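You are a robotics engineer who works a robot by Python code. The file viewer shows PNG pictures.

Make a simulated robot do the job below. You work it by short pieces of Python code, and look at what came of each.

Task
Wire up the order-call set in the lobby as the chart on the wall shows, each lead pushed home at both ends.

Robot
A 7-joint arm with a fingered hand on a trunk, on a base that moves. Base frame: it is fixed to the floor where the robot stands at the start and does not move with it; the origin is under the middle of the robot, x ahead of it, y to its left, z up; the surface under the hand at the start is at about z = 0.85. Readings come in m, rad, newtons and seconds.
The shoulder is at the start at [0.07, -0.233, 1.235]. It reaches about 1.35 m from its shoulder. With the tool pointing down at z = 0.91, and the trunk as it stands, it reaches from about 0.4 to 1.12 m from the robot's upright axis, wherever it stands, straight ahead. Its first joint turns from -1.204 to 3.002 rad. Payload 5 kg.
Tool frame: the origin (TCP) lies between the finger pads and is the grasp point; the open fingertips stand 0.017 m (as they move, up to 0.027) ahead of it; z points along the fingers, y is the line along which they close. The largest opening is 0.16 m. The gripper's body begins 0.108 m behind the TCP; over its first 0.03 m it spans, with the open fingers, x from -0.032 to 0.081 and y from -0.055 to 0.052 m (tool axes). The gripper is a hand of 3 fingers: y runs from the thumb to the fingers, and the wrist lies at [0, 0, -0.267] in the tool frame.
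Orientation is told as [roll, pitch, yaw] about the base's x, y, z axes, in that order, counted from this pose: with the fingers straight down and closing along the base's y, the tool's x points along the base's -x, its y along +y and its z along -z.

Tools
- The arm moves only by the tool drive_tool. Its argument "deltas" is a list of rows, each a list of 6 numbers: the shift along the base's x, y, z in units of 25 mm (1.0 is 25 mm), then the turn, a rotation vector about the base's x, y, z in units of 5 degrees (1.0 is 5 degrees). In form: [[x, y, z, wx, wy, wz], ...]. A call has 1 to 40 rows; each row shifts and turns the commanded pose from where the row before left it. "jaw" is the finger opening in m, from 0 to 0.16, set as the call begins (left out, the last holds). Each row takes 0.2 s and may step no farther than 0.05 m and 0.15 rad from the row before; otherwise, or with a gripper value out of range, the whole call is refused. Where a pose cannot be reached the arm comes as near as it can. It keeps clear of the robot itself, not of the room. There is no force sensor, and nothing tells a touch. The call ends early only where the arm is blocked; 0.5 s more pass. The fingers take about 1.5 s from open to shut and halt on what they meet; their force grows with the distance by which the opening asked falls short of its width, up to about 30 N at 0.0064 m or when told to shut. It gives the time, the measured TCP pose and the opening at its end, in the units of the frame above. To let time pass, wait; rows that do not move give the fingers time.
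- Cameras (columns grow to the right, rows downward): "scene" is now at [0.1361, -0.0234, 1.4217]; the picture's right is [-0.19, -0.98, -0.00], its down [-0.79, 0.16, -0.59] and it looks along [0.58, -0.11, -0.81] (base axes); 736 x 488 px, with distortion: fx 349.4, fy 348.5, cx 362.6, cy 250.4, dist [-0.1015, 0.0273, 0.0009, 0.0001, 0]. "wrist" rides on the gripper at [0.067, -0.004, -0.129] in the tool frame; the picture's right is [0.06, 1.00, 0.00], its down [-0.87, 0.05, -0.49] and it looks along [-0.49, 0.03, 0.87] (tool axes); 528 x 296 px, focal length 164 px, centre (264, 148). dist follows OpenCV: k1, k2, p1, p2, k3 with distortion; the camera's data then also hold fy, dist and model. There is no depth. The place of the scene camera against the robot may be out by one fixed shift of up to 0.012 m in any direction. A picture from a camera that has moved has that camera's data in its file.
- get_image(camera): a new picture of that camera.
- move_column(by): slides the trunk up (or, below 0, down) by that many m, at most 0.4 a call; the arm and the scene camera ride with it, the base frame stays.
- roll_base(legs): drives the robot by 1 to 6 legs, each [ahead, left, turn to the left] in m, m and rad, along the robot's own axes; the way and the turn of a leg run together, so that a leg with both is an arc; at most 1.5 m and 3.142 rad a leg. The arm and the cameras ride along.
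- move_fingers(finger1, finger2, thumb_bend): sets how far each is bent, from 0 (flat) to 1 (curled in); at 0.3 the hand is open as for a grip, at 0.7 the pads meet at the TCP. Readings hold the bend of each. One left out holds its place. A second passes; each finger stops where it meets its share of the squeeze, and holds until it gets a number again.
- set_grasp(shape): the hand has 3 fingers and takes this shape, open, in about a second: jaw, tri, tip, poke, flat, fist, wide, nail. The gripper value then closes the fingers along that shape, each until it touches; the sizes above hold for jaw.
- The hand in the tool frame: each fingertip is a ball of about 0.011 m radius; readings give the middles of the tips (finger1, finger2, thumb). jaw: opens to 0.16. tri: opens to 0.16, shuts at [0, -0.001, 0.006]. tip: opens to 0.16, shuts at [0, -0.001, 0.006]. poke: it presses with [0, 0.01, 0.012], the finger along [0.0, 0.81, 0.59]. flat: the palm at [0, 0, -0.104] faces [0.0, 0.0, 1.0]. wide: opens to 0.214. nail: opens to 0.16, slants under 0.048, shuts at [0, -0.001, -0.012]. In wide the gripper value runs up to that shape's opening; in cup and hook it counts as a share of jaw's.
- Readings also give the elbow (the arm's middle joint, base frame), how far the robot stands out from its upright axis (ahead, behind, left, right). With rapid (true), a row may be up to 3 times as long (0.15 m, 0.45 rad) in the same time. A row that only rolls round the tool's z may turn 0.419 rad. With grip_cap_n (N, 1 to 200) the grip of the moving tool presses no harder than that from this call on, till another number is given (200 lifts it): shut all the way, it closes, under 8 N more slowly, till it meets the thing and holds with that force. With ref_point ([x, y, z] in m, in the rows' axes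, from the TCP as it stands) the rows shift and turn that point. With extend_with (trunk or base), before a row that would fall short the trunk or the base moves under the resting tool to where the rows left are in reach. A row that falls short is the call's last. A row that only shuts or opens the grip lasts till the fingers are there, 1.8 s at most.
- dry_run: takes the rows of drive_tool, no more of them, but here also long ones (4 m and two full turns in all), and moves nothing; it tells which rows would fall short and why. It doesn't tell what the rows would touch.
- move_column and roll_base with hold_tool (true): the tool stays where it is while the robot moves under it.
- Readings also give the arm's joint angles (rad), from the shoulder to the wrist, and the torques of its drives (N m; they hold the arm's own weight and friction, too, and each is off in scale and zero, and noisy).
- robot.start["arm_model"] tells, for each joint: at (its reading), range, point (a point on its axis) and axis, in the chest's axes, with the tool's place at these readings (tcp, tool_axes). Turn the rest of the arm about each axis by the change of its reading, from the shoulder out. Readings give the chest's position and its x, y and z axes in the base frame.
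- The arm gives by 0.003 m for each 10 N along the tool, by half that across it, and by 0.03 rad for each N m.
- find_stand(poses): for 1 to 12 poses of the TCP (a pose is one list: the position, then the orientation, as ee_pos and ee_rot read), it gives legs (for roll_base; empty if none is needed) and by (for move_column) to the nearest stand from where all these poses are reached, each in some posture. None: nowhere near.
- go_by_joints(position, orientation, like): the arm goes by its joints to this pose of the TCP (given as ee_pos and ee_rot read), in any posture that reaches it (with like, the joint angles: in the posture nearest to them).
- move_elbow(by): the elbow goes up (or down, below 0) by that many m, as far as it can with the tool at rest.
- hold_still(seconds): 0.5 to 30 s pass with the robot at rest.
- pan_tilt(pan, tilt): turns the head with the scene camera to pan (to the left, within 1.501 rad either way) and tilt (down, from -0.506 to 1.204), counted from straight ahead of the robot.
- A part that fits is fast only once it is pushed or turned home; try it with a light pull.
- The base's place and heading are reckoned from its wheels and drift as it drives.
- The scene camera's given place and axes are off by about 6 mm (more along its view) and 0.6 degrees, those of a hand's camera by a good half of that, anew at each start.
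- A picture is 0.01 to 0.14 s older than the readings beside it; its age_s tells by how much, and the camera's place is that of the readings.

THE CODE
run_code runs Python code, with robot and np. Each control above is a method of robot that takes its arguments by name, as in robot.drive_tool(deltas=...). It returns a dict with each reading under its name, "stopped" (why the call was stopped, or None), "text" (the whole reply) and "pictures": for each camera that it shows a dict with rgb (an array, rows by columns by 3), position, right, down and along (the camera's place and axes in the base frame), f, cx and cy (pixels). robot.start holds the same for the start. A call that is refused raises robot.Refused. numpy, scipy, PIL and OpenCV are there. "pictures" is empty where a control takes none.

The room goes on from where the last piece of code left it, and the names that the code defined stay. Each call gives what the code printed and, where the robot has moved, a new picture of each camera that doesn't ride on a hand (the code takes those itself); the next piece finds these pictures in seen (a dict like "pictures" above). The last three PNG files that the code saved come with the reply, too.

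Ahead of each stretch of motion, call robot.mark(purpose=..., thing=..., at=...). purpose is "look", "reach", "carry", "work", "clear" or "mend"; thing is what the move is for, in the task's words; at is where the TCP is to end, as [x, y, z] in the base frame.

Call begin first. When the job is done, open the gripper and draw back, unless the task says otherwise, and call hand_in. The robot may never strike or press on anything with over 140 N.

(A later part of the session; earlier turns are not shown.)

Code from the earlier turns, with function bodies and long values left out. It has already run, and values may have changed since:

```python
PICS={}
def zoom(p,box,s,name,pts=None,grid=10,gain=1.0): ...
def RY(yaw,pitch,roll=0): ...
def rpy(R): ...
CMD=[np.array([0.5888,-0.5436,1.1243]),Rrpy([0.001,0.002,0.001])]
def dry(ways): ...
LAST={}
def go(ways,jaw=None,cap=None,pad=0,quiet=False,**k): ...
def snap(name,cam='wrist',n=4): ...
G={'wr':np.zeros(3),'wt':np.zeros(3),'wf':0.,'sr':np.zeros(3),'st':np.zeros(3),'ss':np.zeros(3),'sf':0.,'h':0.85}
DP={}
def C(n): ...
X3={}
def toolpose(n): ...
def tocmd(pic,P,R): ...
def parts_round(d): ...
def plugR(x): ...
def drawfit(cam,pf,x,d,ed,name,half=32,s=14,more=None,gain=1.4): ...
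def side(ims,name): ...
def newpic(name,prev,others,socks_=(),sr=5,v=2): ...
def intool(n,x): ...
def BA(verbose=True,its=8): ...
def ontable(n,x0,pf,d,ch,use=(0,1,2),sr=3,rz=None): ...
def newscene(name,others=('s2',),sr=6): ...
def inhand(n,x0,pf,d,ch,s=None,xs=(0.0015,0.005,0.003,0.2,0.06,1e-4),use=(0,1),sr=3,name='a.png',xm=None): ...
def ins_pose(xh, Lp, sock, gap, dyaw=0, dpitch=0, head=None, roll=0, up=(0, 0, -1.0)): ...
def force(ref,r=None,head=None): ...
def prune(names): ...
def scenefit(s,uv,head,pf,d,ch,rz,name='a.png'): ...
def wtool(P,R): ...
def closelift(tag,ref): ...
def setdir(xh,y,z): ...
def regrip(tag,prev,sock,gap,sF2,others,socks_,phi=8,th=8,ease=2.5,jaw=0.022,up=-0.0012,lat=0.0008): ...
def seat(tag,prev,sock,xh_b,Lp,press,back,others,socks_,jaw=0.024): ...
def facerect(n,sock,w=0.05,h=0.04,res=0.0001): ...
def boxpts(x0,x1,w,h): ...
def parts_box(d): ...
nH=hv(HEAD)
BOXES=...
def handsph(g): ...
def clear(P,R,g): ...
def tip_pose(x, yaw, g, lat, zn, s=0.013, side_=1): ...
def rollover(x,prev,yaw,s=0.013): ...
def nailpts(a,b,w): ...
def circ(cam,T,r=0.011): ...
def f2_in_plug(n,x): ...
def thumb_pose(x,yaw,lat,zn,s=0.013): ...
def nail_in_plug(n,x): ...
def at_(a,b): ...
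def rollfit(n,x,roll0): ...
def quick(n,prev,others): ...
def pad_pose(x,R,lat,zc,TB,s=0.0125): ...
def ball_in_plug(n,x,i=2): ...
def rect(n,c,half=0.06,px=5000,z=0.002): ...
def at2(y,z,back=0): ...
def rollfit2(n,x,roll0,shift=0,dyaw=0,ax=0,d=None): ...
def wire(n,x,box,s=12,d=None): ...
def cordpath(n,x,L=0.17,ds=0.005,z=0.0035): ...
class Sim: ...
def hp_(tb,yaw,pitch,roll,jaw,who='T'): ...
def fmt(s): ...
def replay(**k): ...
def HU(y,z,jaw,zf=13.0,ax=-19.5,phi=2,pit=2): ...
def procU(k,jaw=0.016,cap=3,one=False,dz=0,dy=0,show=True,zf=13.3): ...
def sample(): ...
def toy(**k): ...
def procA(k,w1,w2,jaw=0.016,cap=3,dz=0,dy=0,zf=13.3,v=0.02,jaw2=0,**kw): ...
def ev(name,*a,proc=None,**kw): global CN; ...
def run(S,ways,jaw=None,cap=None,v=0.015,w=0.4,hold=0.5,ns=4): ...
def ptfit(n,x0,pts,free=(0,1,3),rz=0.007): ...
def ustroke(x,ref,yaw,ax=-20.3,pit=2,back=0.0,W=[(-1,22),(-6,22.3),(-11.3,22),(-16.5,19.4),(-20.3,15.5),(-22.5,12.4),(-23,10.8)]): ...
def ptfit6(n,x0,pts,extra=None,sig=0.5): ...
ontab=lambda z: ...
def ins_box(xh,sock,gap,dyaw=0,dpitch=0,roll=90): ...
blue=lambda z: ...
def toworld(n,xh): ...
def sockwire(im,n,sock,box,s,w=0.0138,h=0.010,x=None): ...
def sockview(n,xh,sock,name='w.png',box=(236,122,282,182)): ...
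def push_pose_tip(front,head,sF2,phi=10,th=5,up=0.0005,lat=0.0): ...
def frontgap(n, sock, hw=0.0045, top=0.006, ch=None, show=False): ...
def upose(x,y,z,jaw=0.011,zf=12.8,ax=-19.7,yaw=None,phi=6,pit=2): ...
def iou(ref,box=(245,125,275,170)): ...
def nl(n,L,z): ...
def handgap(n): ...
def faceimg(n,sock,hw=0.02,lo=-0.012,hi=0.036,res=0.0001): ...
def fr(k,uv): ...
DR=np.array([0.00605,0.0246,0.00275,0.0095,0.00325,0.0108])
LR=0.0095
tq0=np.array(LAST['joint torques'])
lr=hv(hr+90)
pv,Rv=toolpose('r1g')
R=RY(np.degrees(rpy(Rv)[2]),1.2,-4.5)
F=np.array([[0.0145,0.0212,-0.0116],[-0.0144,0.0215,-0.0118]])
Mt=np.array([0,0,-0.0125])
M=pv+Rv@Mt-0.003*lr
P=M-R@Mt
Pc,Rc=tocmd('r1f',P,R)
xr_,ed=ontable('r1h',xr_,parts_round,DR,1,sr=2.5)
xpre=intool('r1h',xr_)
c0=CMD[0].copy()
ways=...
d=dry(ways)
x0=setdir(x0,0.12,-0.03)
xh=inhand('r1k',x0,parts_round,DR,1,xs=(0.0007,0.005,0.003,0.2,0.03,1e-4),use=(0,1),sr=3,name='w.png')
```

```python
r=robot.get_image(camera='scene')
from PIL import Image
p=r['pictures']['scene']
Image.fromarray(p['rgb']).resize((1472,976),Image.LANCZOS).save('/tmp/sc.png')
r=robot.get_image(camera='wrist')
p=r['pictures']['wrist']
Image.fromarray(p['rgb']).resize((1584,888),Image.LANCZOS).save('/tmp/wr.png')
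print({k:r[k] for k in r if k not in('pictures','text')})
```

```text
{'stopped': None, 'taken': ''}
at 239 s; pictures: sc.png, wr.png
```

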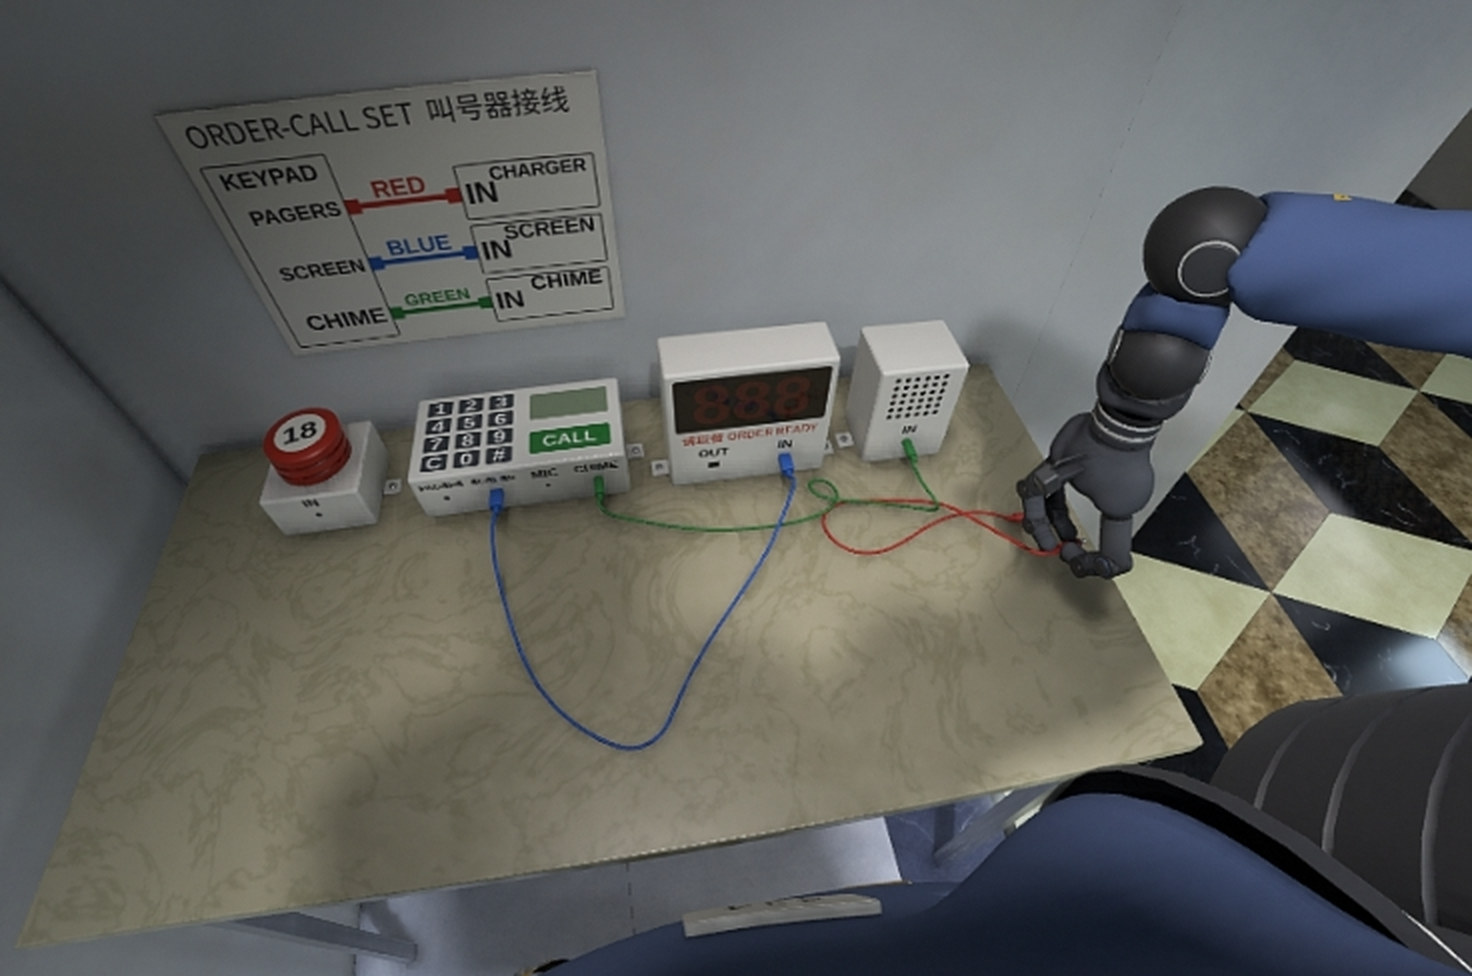

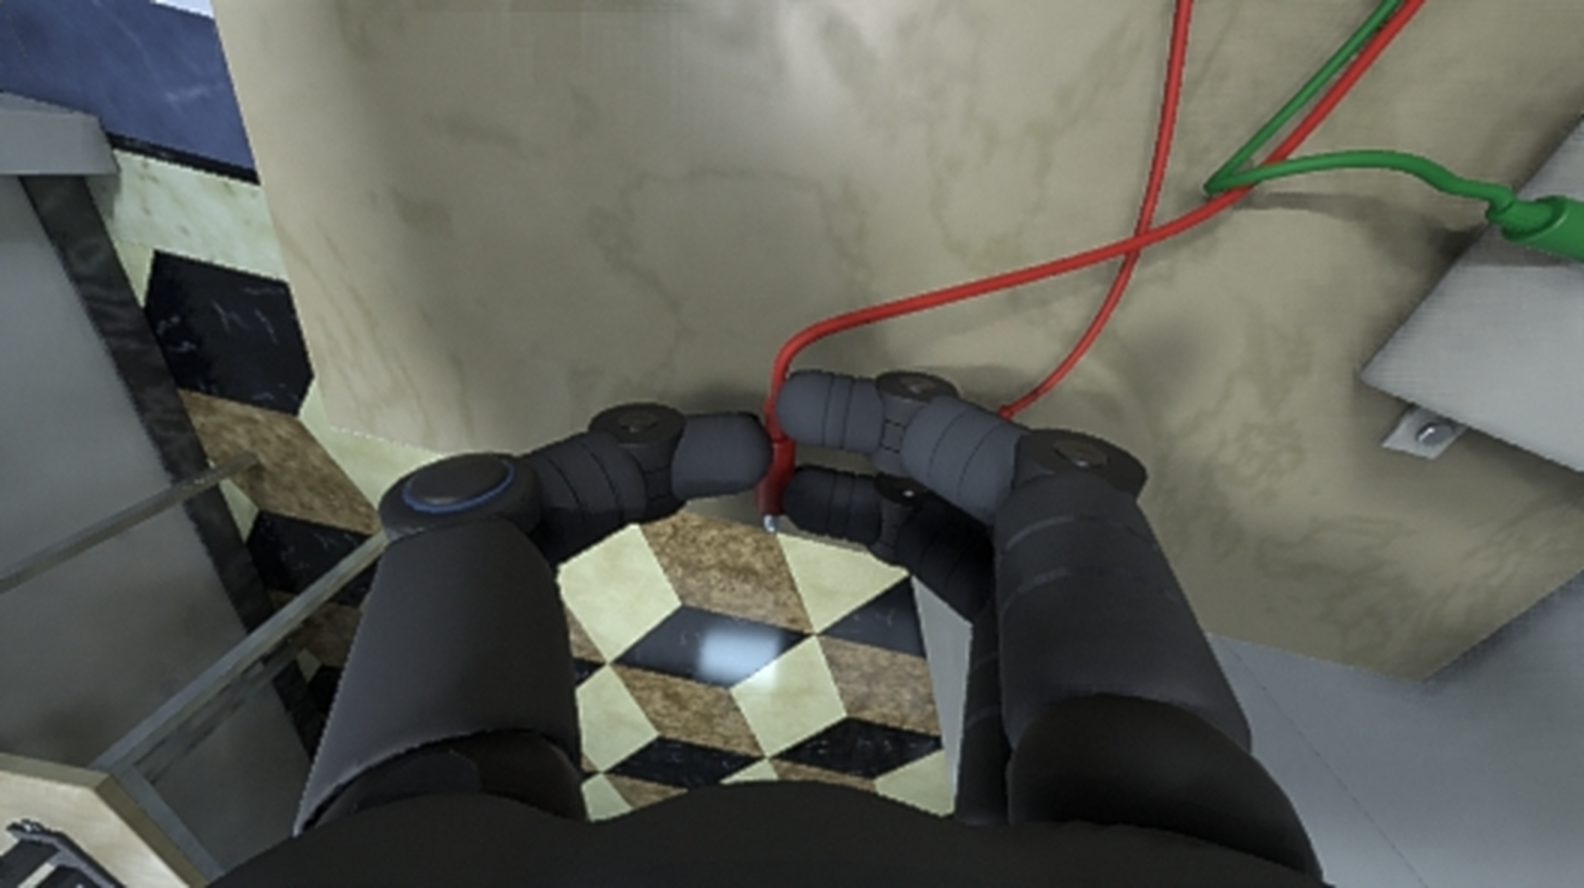

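```python
import cv2
ims=[robot.get_image(camera='scene')['pictures']['scene']['rgb'].astype(float) for _ in range(4)]
a=np.mean(ims,0).astype(np.uint8)
Image.fromarray(a[215:295,380:560]).resize((1620,720),Image.BICUBIC).save('/tmp/sc.png')
ims=[robot.get_image(camera='wrist')['pictures']['wrist']['rgb'].astype(float) for _ in range(4)]
a=np.mean(ims,0).astype(np.uint8)
Image.fromarray(a[0:120,350:528]).resize((1424,960),Image.BICUBIC).save('/tmp/wr.png')
```

```text
at 243 s; pictures: sc.png, wr.png
```

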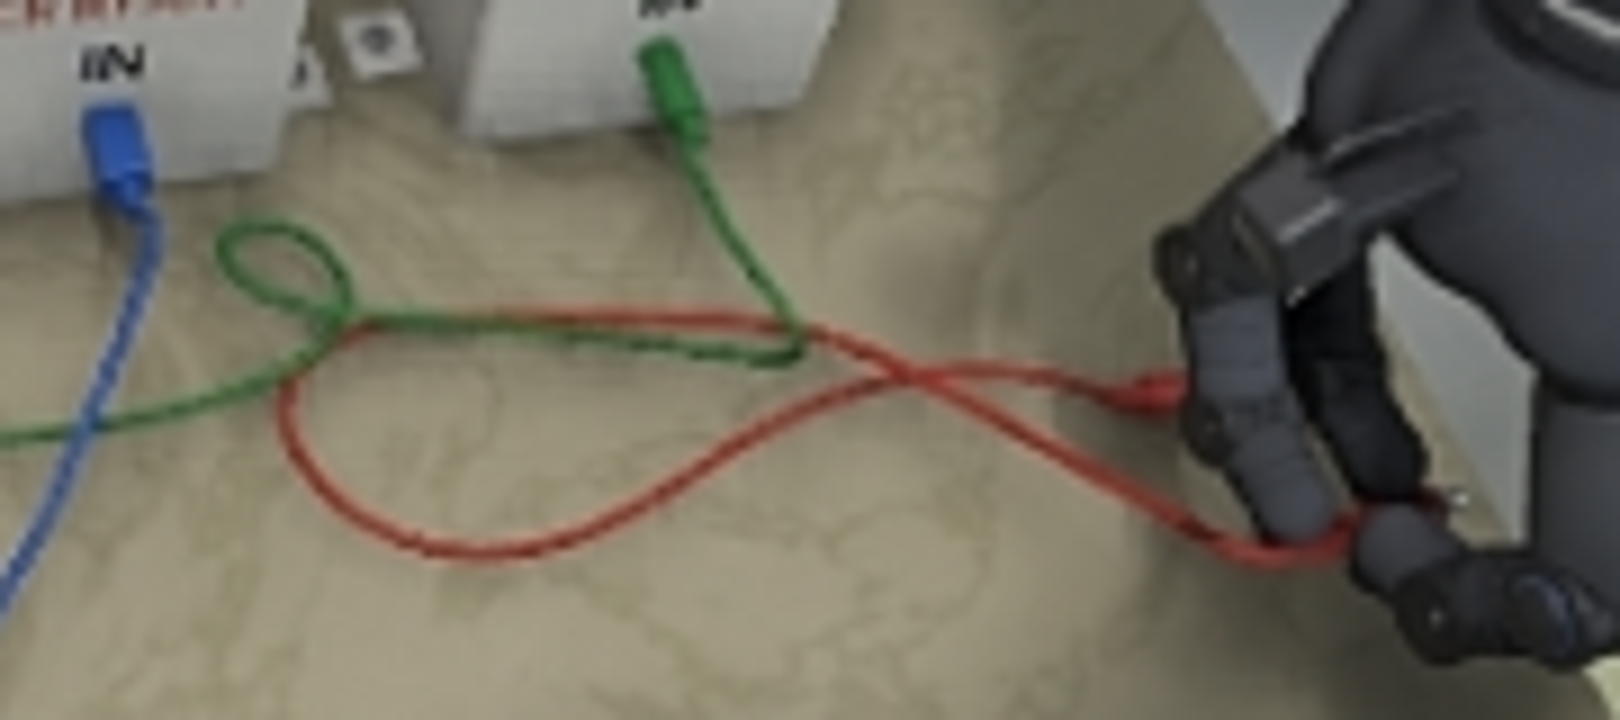

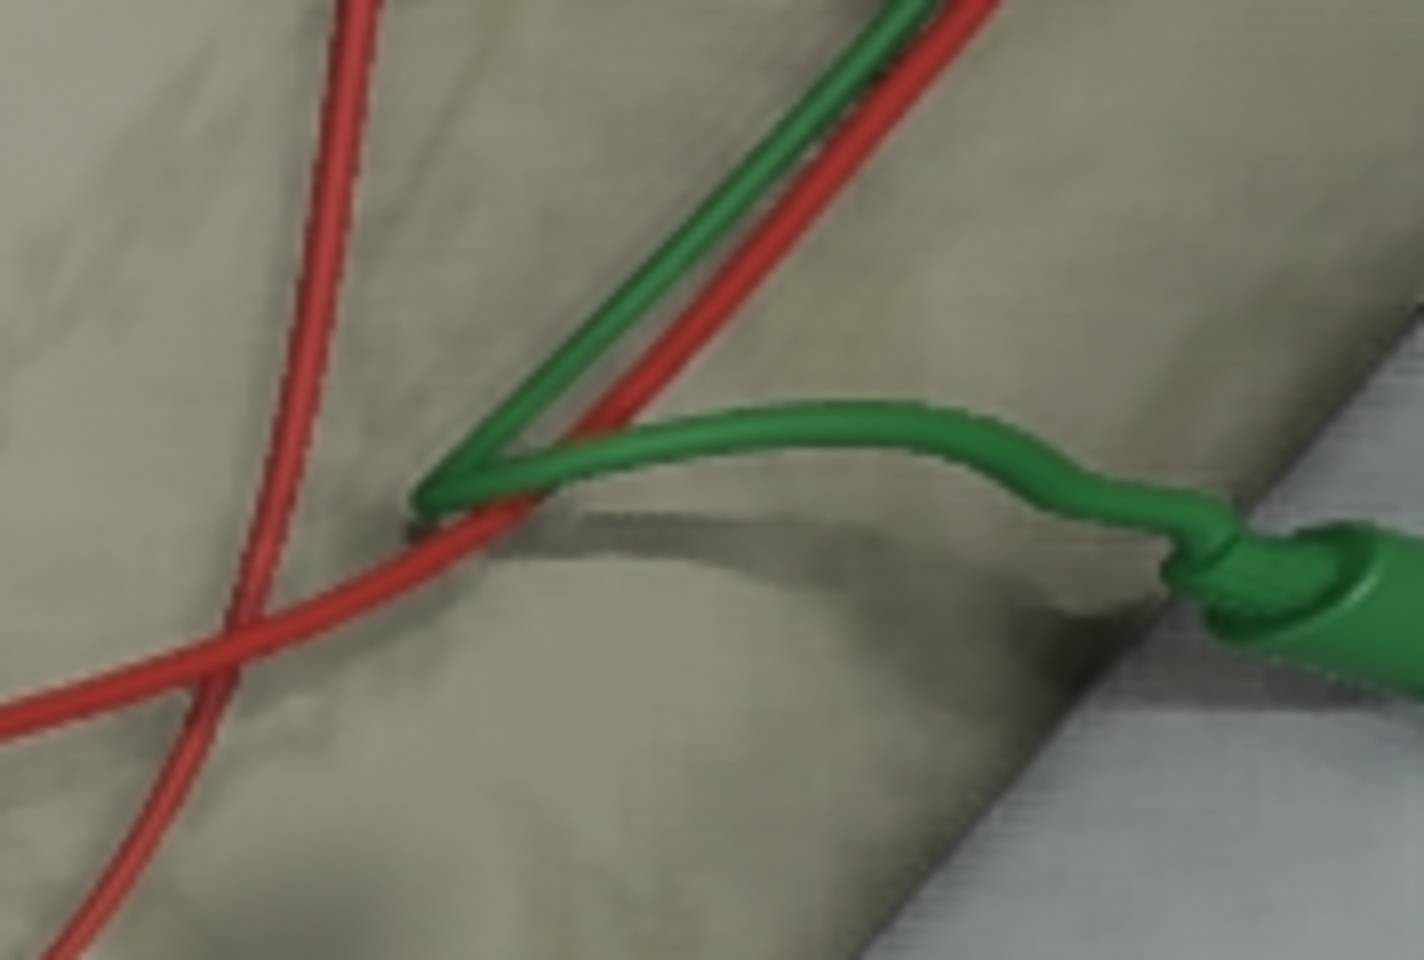

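```python
print(CMD[0],np.degrees(rpy(CMD[1])),xh,xpre)
xh0=np.r_[-0.0225,-0.004,-0.0045,xh[3:]]
print(plugR(xh0)[:,0])
sock=X3['pagers'];print(sock)
Pp,Rp=ins_pose(xh0,LR,sock,0.02,roll=-9);print(Pp,np.degrees(rpy(Rp)))
Pp,Rp=ins_pose(xh0,LR,sock,0.02,roll=9);print(Pp,np.degrees(rpy(Rp)))
print(BOXES)
W=[((0.45,-0.42,0.945),RY(-72,0,-4)),((0.50,-0.26,0.965),RY(-45,0,-4))]
dry(W+[((0.54,0.0,0.965),RY(-18,0,-6)),((0.60,0.13,0.94),RY(-8,0,-9))]);
```

```text
[ 0.425 -0.515  0.915] [ -4.5  -1.  -88. ] [-0.0208 -0.0027 -0.003   3.0791 -0.03    3.1416] [-0.0208 -0.0003 -0.0015 -3.125   0.0185 -3.0623]
[-0.9976  0.0624 -0.03  ]
[0.724  0.135  0.8854]
[0.6733 0.1466 0.8808] [ -9.0914   1.1338 -11.506 ]
[0.6735 0.1478 0.8825] [  8.8819   2.2538 -10.9704]
{'keypad': (0.007, 0.264, 0.076), 'charger': (0.329, 0.447, 0.068), 'screen': (-0.241, -0.046, 0.188), 'chime': (-0.404, -0.299, 0.162), 'pagers': (0.345, 0.435, 0.13)}
every row is in reach
fingertips at the last pose, as now bent (base frame): [[0.585, 0.14, 0.951], [0.615, 0.139, 0.951], [0.597, 0.117, 0.955]]
at 246 s; pictures: scene
```

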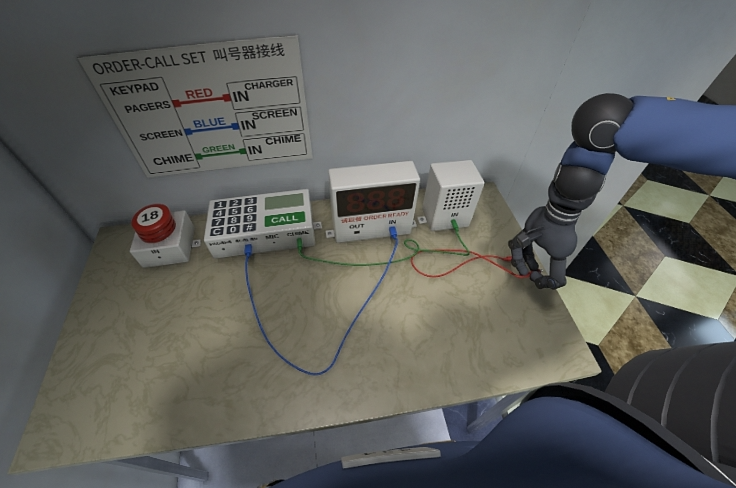

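```python
robot.mark(purpose='carry',thing='red lead, plug for keypad PAGERS',at=[0.67,0.146,0.881])
r=go([((0.445,-0.42,0.945),RY(-72,0,-4)),((0.495,-0.20,0.965),RY(-40,0,-4))],v=0.03,smooth=2)
print(np.round(LAST['joint angles'],2))
p=snap('tmp','scene',2); Image.fromarray(p['rgb'][170:400,200:600]).resize((1600,920),Image.BICUBIC).save('/tmp/sc.png')
p=snap('tmpw','wrist',2); Image.fromarray(p['rgb']).resize((1584,888),Image.BICUBIC).save('/tmp/wr.png')
```

```text
t 249.3 stop None pos [0.4949, -0.199, 0.9659] rot° [ -4.13   0.23 -39.99] gap 0.0001 
 q [1.881, 0.714, -2.037, 2.416, -1.279, 0.016, 2.34] tq [36.63, -4.29, 12.58, -2.1, 0.09, 0.6, 0.23] 
 tips [[0.0149, 0.0068, -0.0109], [-0.0147, 0.0103, -0.0122], [-0.0002, -0.0147, -0.0119]] err mm [-0.1  1.   0.9] chest [0.0055, -0.0047, 1.3528]
[ 1.88  0.71 -2.04  2.42 -1.28  0.02  2.34]
at 250 s; pictures: scene, sc.png, wr.png
```

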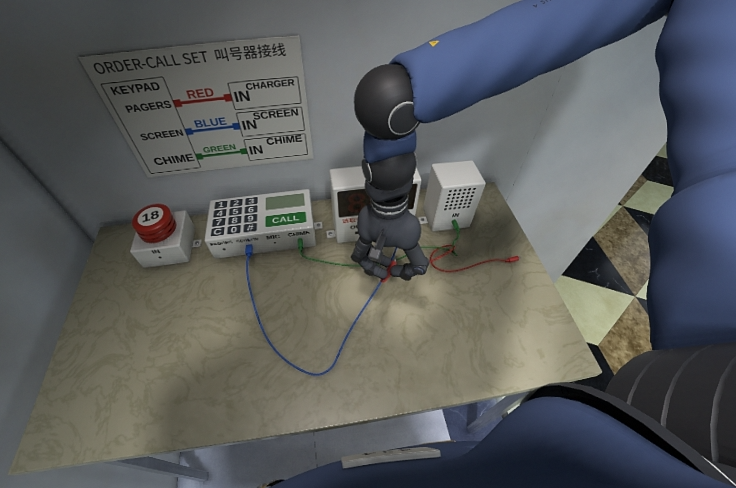

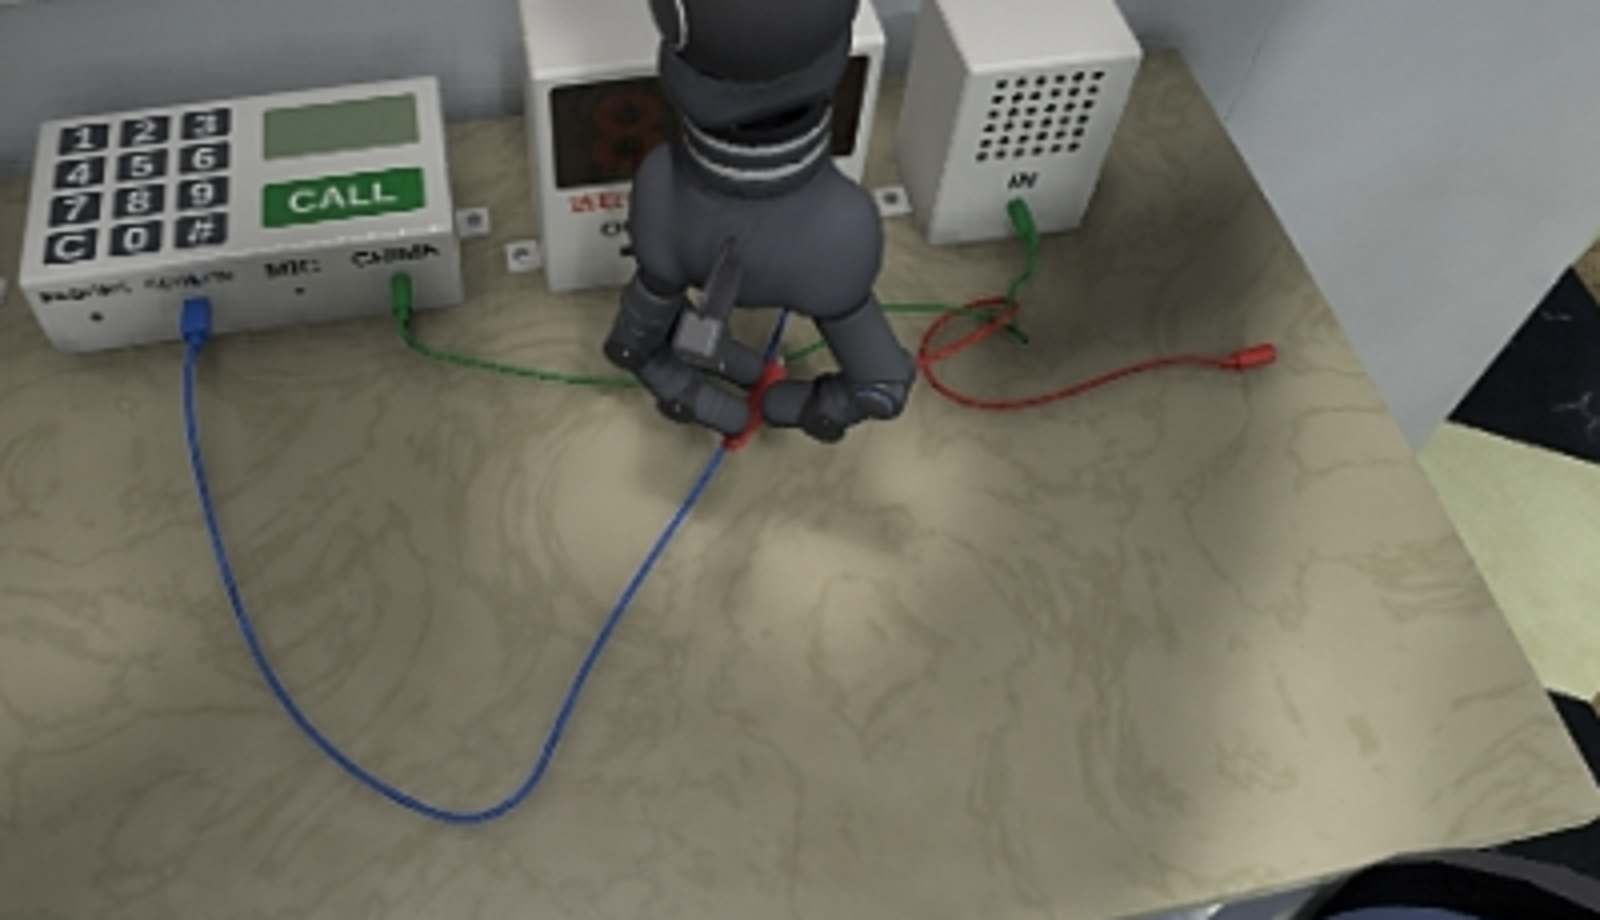

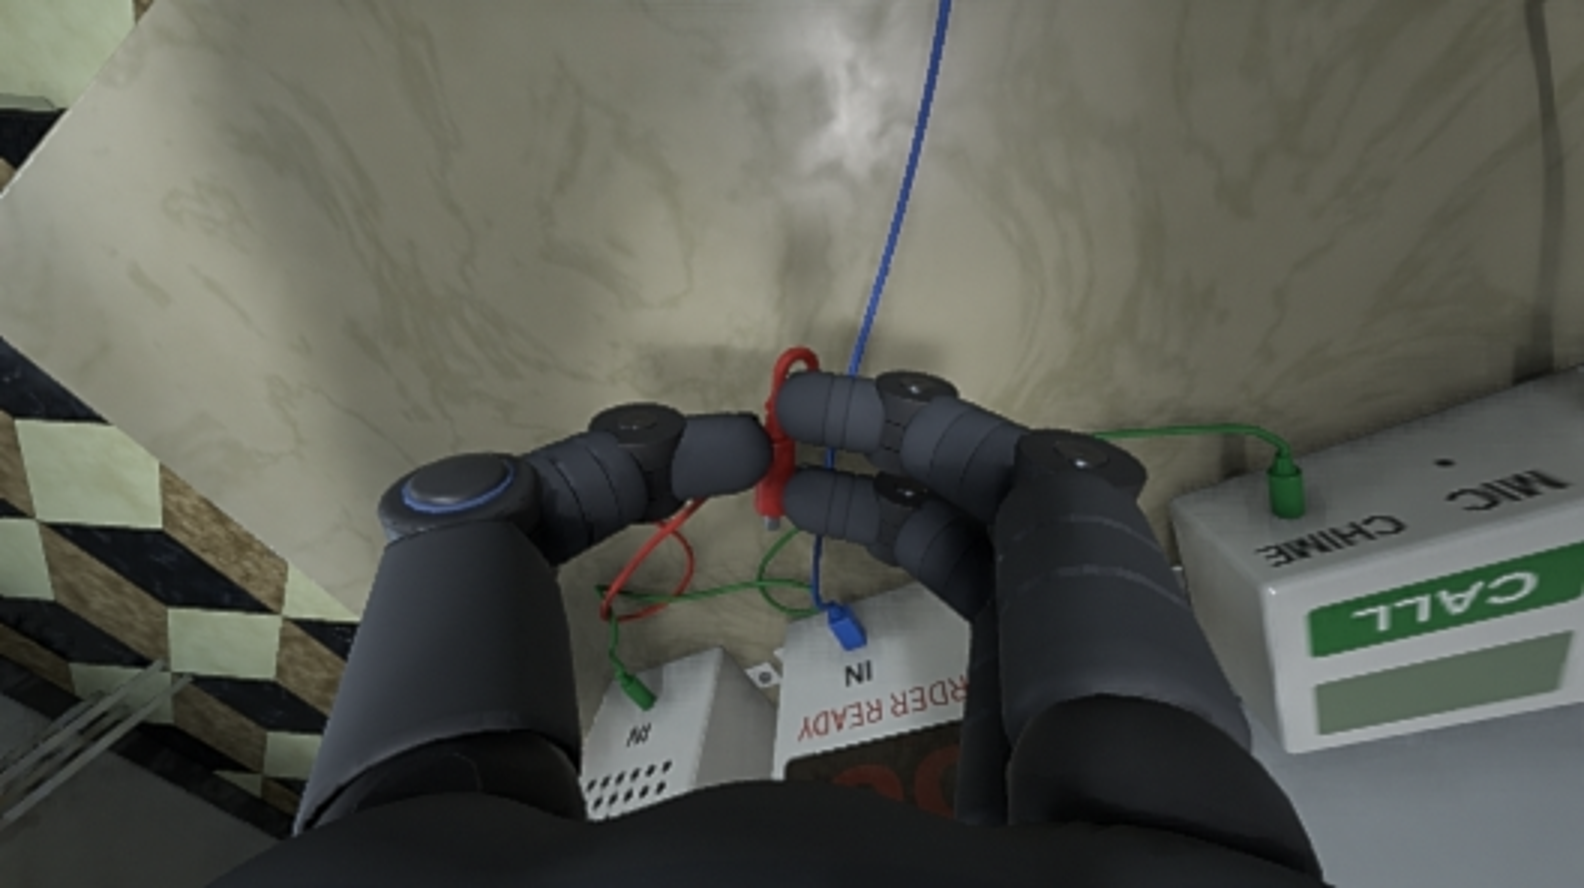

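```python
ps=snap('tmp','scene',6); pw=snap('tmpw','wrist',6)
Image.fromarray(ps['rgb'][215:280,410:490]).resize((1280,1040),Image.BICUBIC).save('/tmp/sc.png')
a=np.clip(pw['rgb'][155:245,180:290].astype(float)*1.6,0,255).astype(np.uint8)
Image.fromarray(a[::-1,::-1]).resize((1320,1080),Image.BICUBIC).save('/tmp/wr.png')
```

```text
at 255 s; pictures: sc.png, wr.png
```

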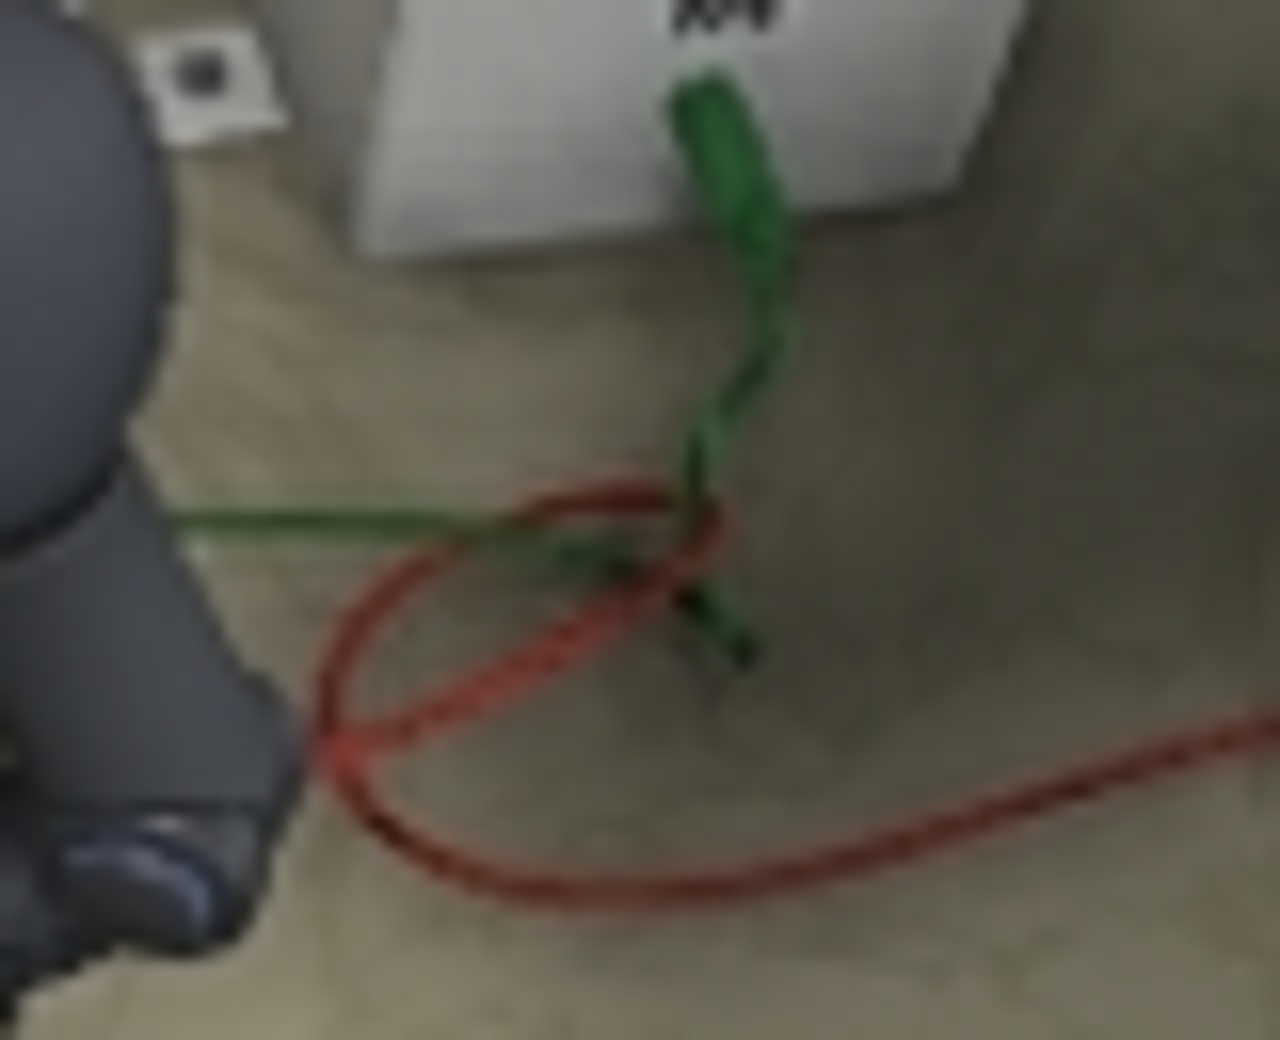

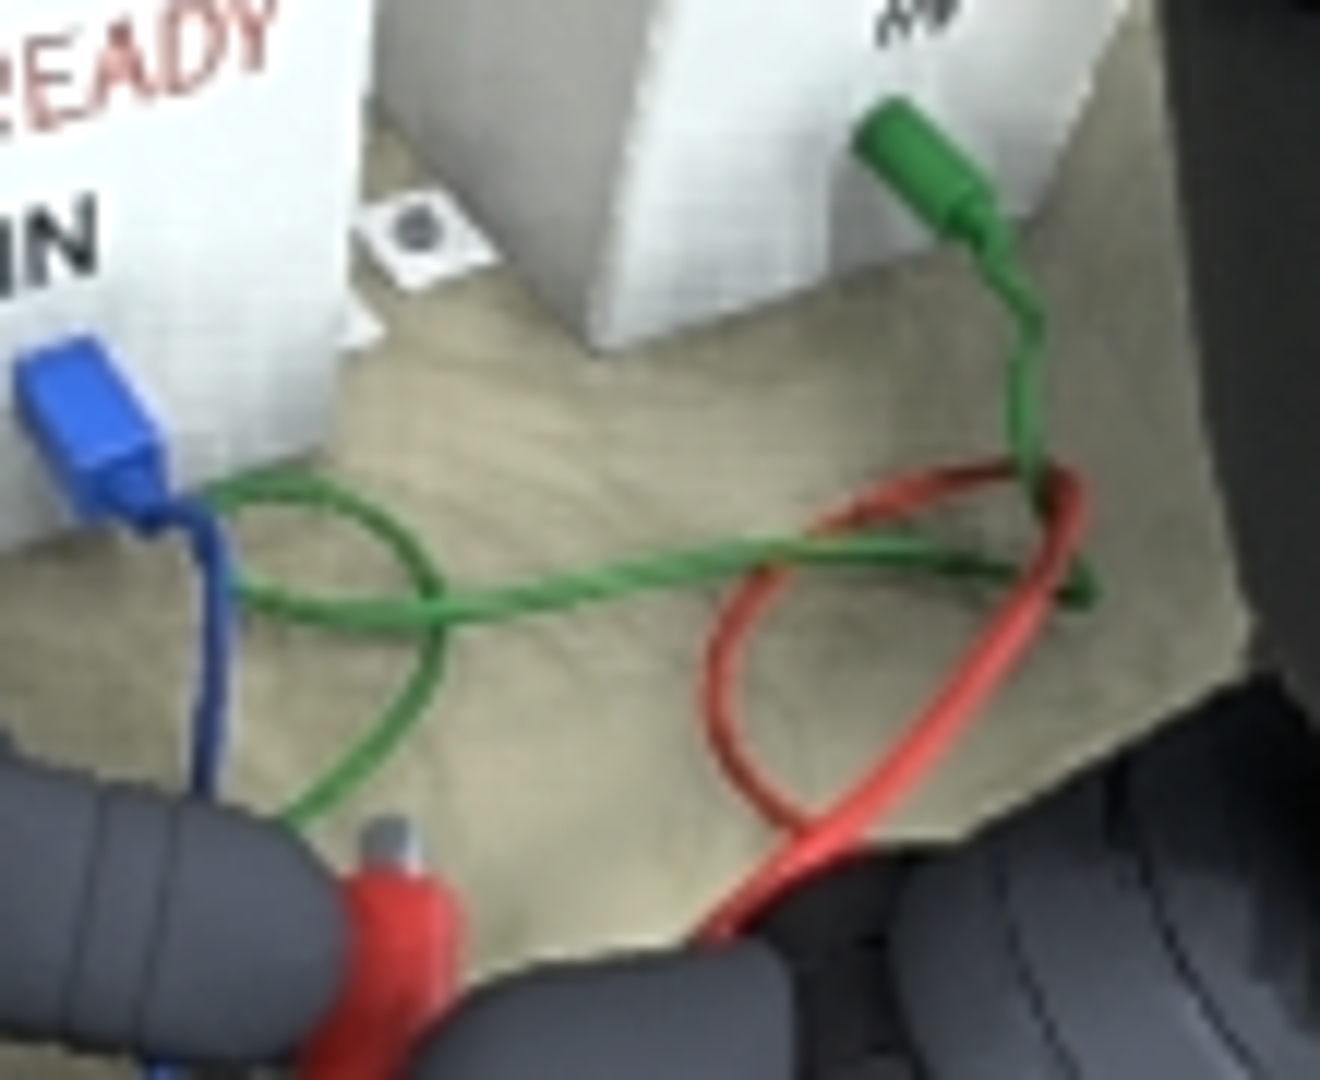

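```python
W=[((0.485,-0.05,0.975),RY(-26,0,-5)),((0.46,0.15,0.98),RY(-12,0,-7))]
t=dry(W+[((0.42,0.30,1.0),RY(-12,0,-7))])['text']
if 'every row' in t:
    r=go(W,v=0.025,smooth=2)
    p=snap('tmp','scene',3); Image.fromarray(p['rgb'][170:400,200:600]).resize((1600,920),Image.BICUBIC).save('/tmp/sc.png')
    p=snap('tmpw','wrist',3); Image.fromarray(p['rgb']).resize((1584,888),Image.BICUBIC).save('/tmp/wr.png')
```

```text
every row is in reach
fingertips at the last pose, as now bent (base frame): [[0.406, 0.311, 1.011], [0.436, 0.307, 1.012], [0.416, 0.286, 1.015]]
t 261.5 stop None pos [0.4595, 0.1497, 0.9814] rot° [ -6.82   0.34 -12.15] gap 0.0001 
 q [1.883, -0.045, -1.885, 2.114, -1.22, 0.188, 2.33] tq [40.91, 5.92, 14.86, -4.6, -0.12, 0.66, 0.25] 
 tips [[0.0149, 0.0068, -0.0109], [-0.0144, 0.01, -0.0107], [-0.0002, -0.0147, -0.0119]] err mm [-0.5 -0.3  1.4] chest [0.0054, -0.0015, 1.3542]
at 263 s; pictures: scene, sc.png, wr.png
```

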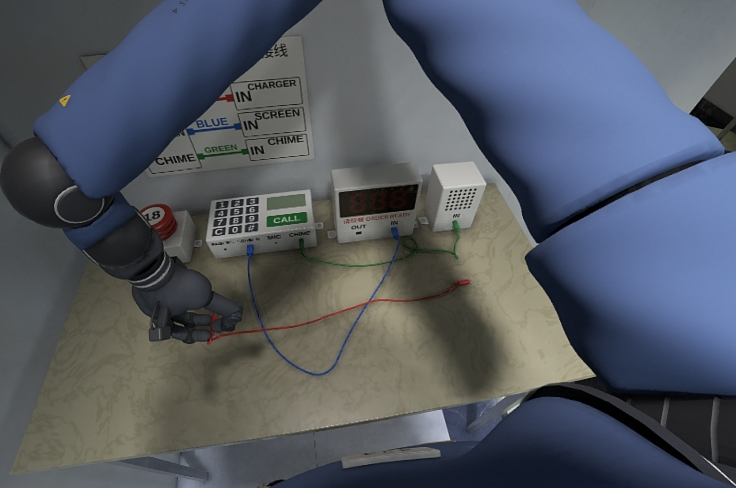

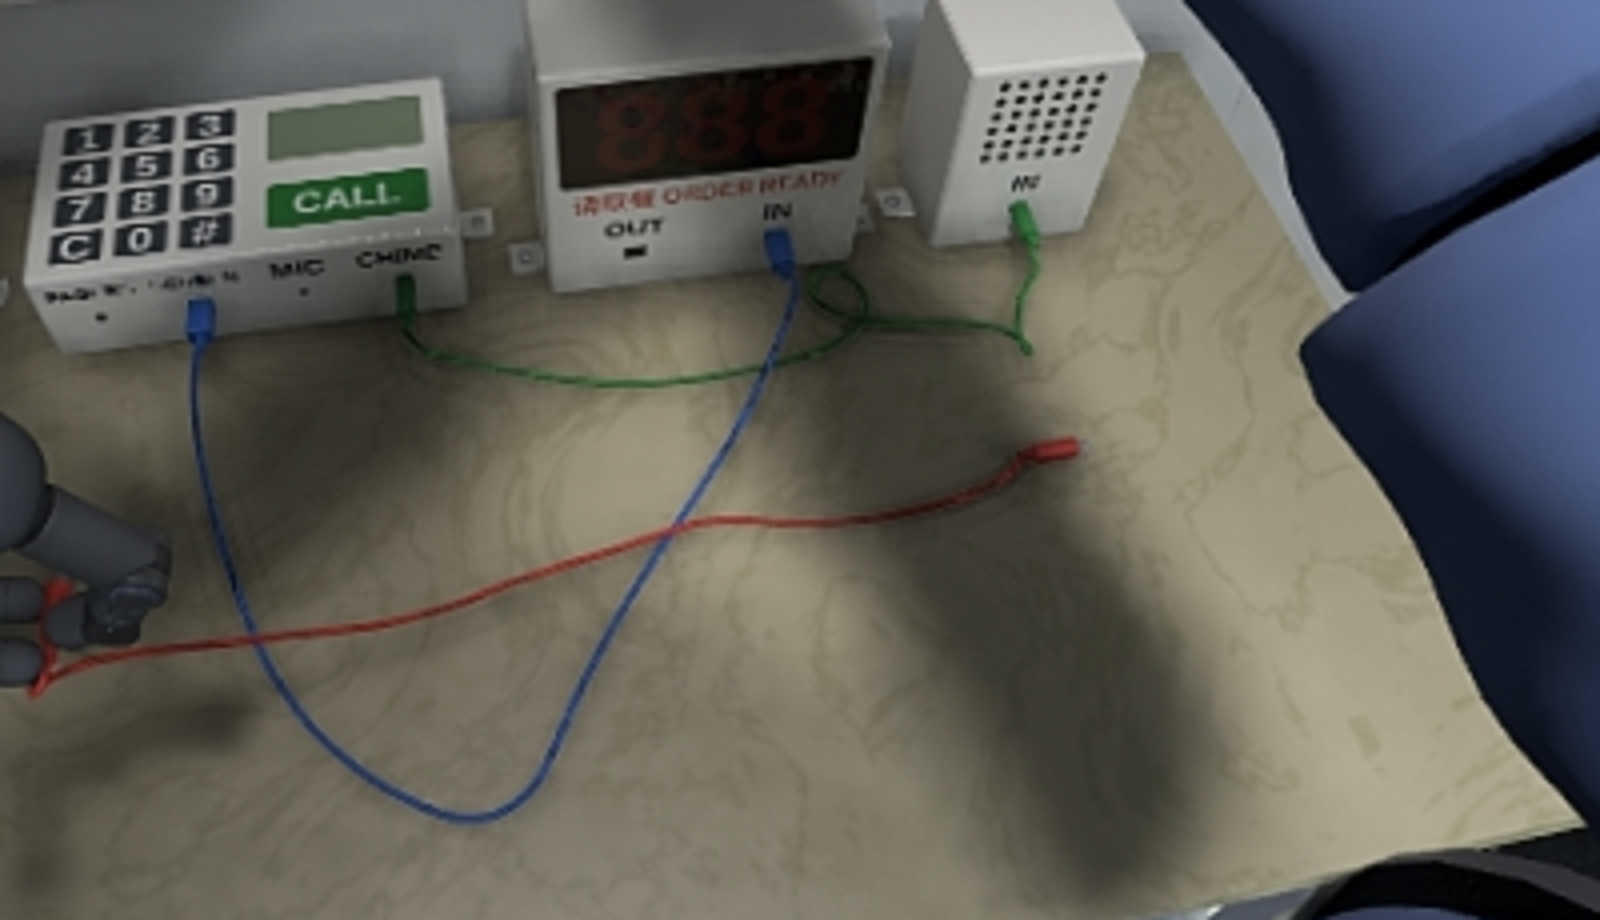

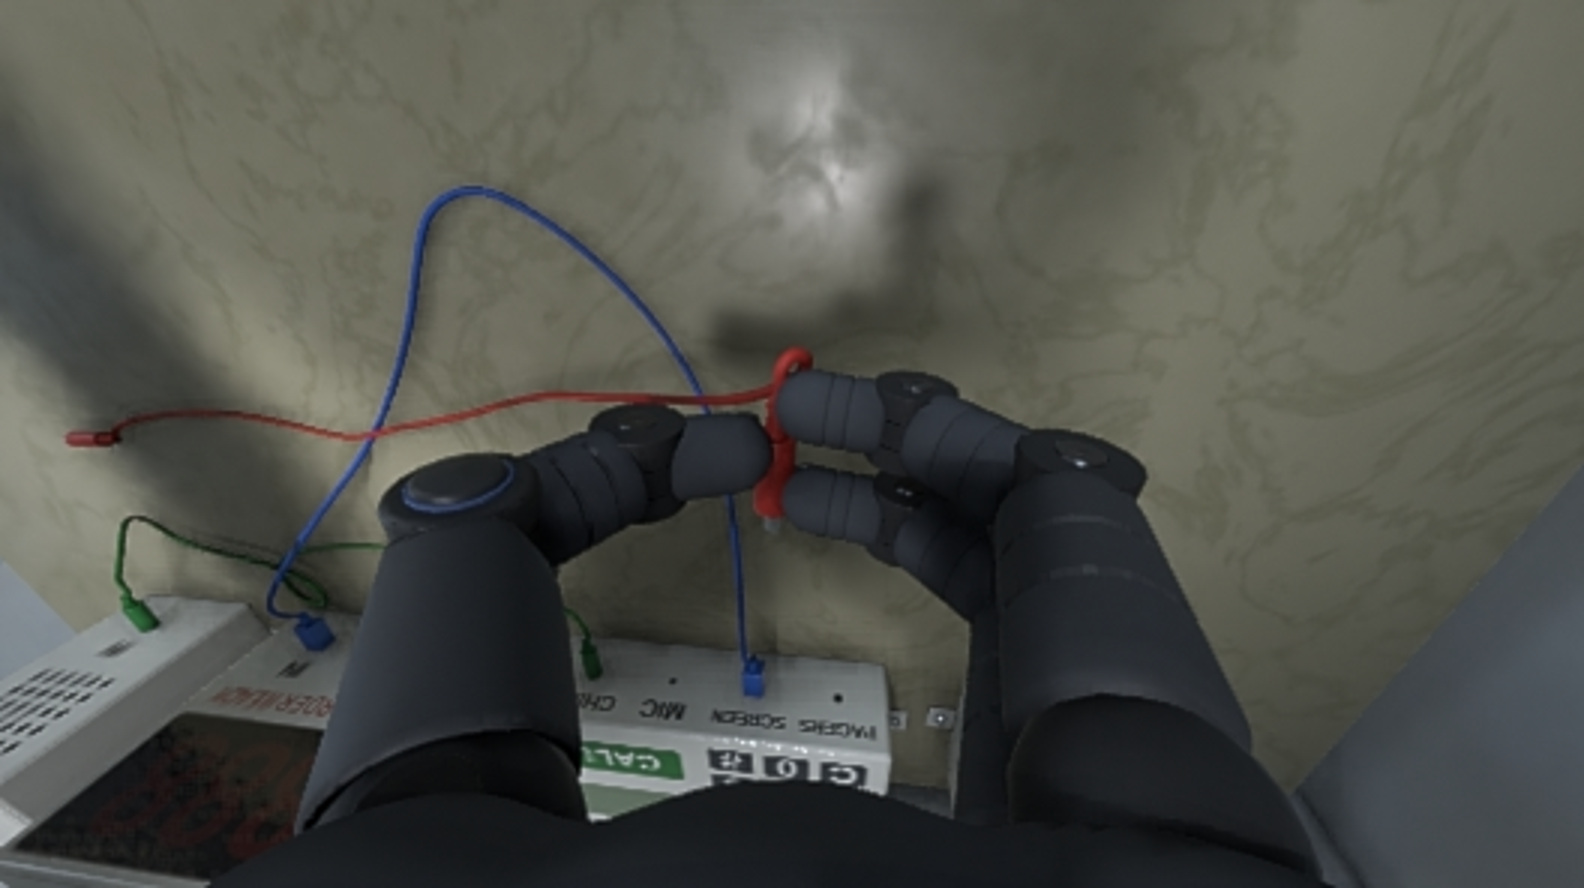

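```python
prune(['r1d','r1e0','r1f','r1g','r1h','n1j','n1b','k2k','k2f'])
print({k:np.round(DP[k]*1e3,1) for k in ['k2a','b2a','b2l','b1a','r1a','r1k','s20','s21']})
p=newpic('p1a','b1a',['b2a','b2l','k2a','s2','w0'],['pagers','mic'],sr=8,v=2)
newscene('s22',('s2','s21','p1a')); BA(1)
print(LAST['fingertips'])
xh=inhand('p1a',xh0,parts_round,DR,1,s='s22',xs=(0.003,0.005,0.004,0.2,0.15,1e-4))
```

```text
{'k2a': array([ 1.4,  1.1,  0.2,  0.6, -0.5, -1. ]), 'b2a': array([ 2.3,  0.7, -1.1, -0.1, -0.4, -0.5]), 'b2l': array([ 1.6,  0.8, -0.2, -0.5,  0.6, -0.3]), 'b1a': array([ 1. , -0.4,  0.8, -0.2, -1.2, -1. ]), 'r1a': array([ 3.4,  2.8, -2.6,  1.3,  0.3, -0.7]), 'r1k': array([ 3. ,  3.5, -1.5,  0.7, -0.5,  1.2]), 's20': array([ 0.1,  0.1, -0. , -0.1,  0. ,  0. ]), 's21': array([-0.1,  0.1, -0. , -0. ,  0. ,  0.2])}
p1a b1a 46 med shift [-1.8 -0.7] | p1a b2a 60 med shift [-1.9 -0.7] | p1a b2l 54 med shift [-1.9 -0.7] | p1a k2a 58 med shift [-1.9 -0.8] | p1a s2 277 med shift [-1.3 -0.5] | p1a w0 36 med shift [-0.5 -1.4] | 
wr° [ 0.06  0.26 -0.26] wt mm [ 1.1 -1.3 -5.8] wf 0.0022 sf -0.0001 h 0.8492 ± 0.002 touch []
match med 0.16 big obs {('kscreen', 'k2b'): [-0.1, -2.6]}
   r1a [ 0.13  0.19 -0.17] [ 1.   0.5 -0.9]
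   p1a [ 0.15 -0.02  0.01] [ 0.5 -0.2  0.2]
tool vis [0.461  0.1488 0.9803] [ -6.78   0.39 -12.15] tips clear mm [130.2 129.4 133.7]
s22 s2 575 med shift [ 0.1 -0. ] | s22 s21 663 med shift [ 0.1 -0. ] | s22 p1a 316 med shift [ 0.1 -0. ] | 
wr° [ 0.05  0.26 -0.25] wt mm [ 1.1 -1.3 -5.8] wf 0.0024 sf -0.0001 h 0.8492 ± 0.002 touch []
match med 0.16 big obs {('kscreen', 'k2b'): [-0.1, -2.6]}
   s22 [-0.04  0.01 -0.01] [ 0.6 -0.1  0.1]
[[0.0149, 0.0068, -0.0109], [-0.0144, 0.01, -0.0107], [-0.0002, -0.0147, -0.0119]]
in hand mm [-23.1  -2.6  -4.9] dir [-0.998  0.052 -0.03 ] sd [2.08 0.22 2.74] [1.1 8.1] edges [17, 0]
at 269 s; pictures: a.png
```

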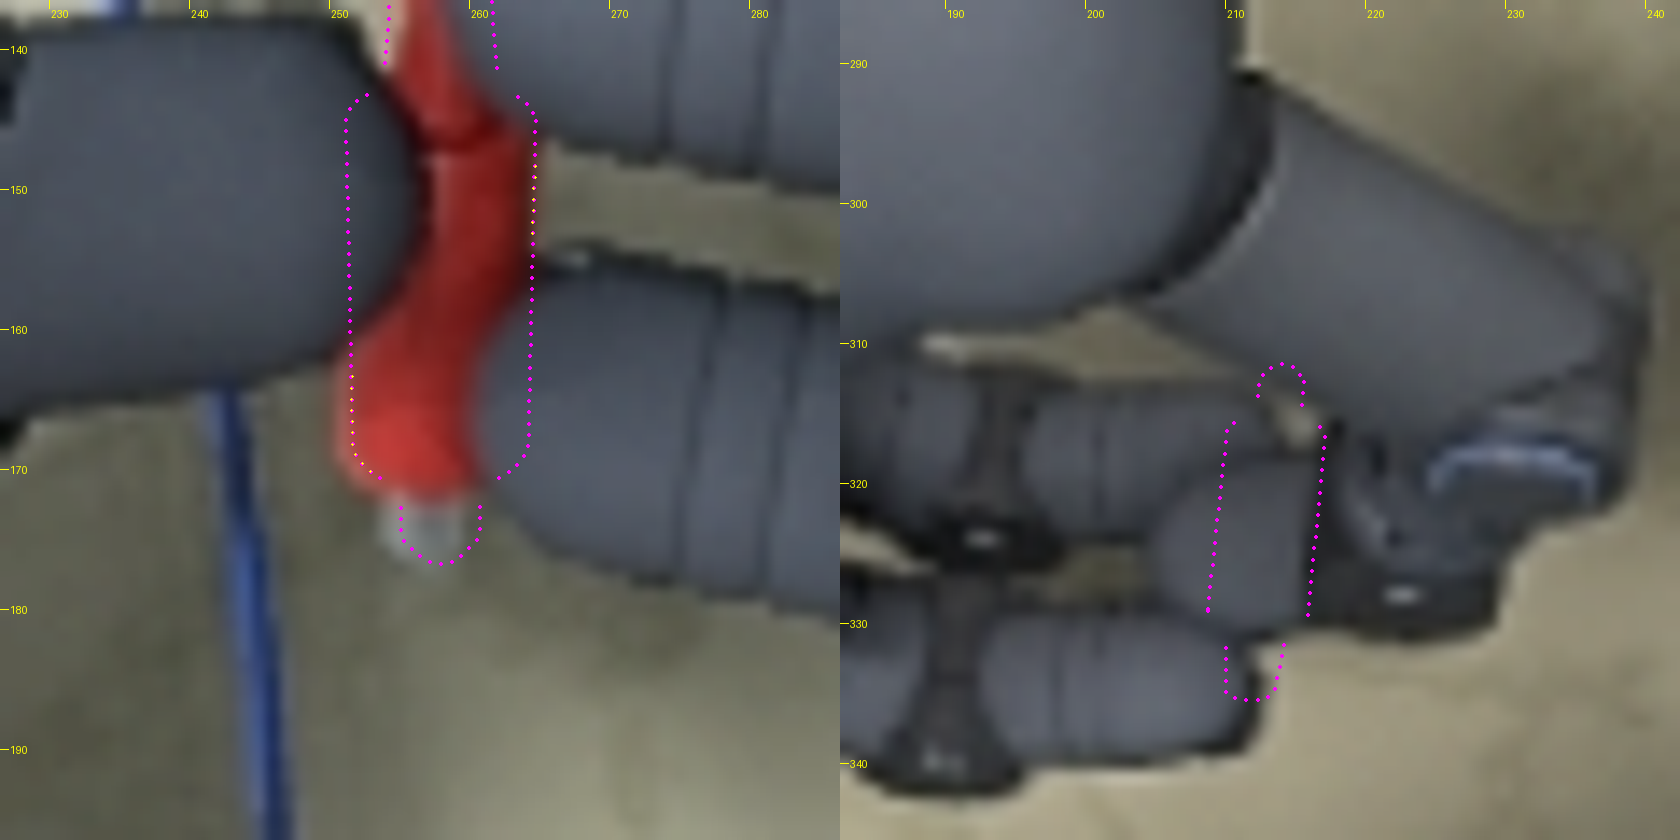

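```python
p=snap('tmp','scene',3); Image.fromarray(p['rgb'][170:400,120:520]).resize((1600,920),Image.BICUBIC).save('/tmp/sc.png')
p=snap('tmpw','wrist',3); Image.fromarray(p['rgb']).resize((1584,888),Image.BICUBIC).save('/tmp/wr.png')
Image.fromarray(PICS['p1a']['rgb']).resize((1584,888),Image.BICUBIC).save('/tmp/wr0.png')
```

```text
at 273 s; pictures: sc.png, wr.png, wr0.png
```

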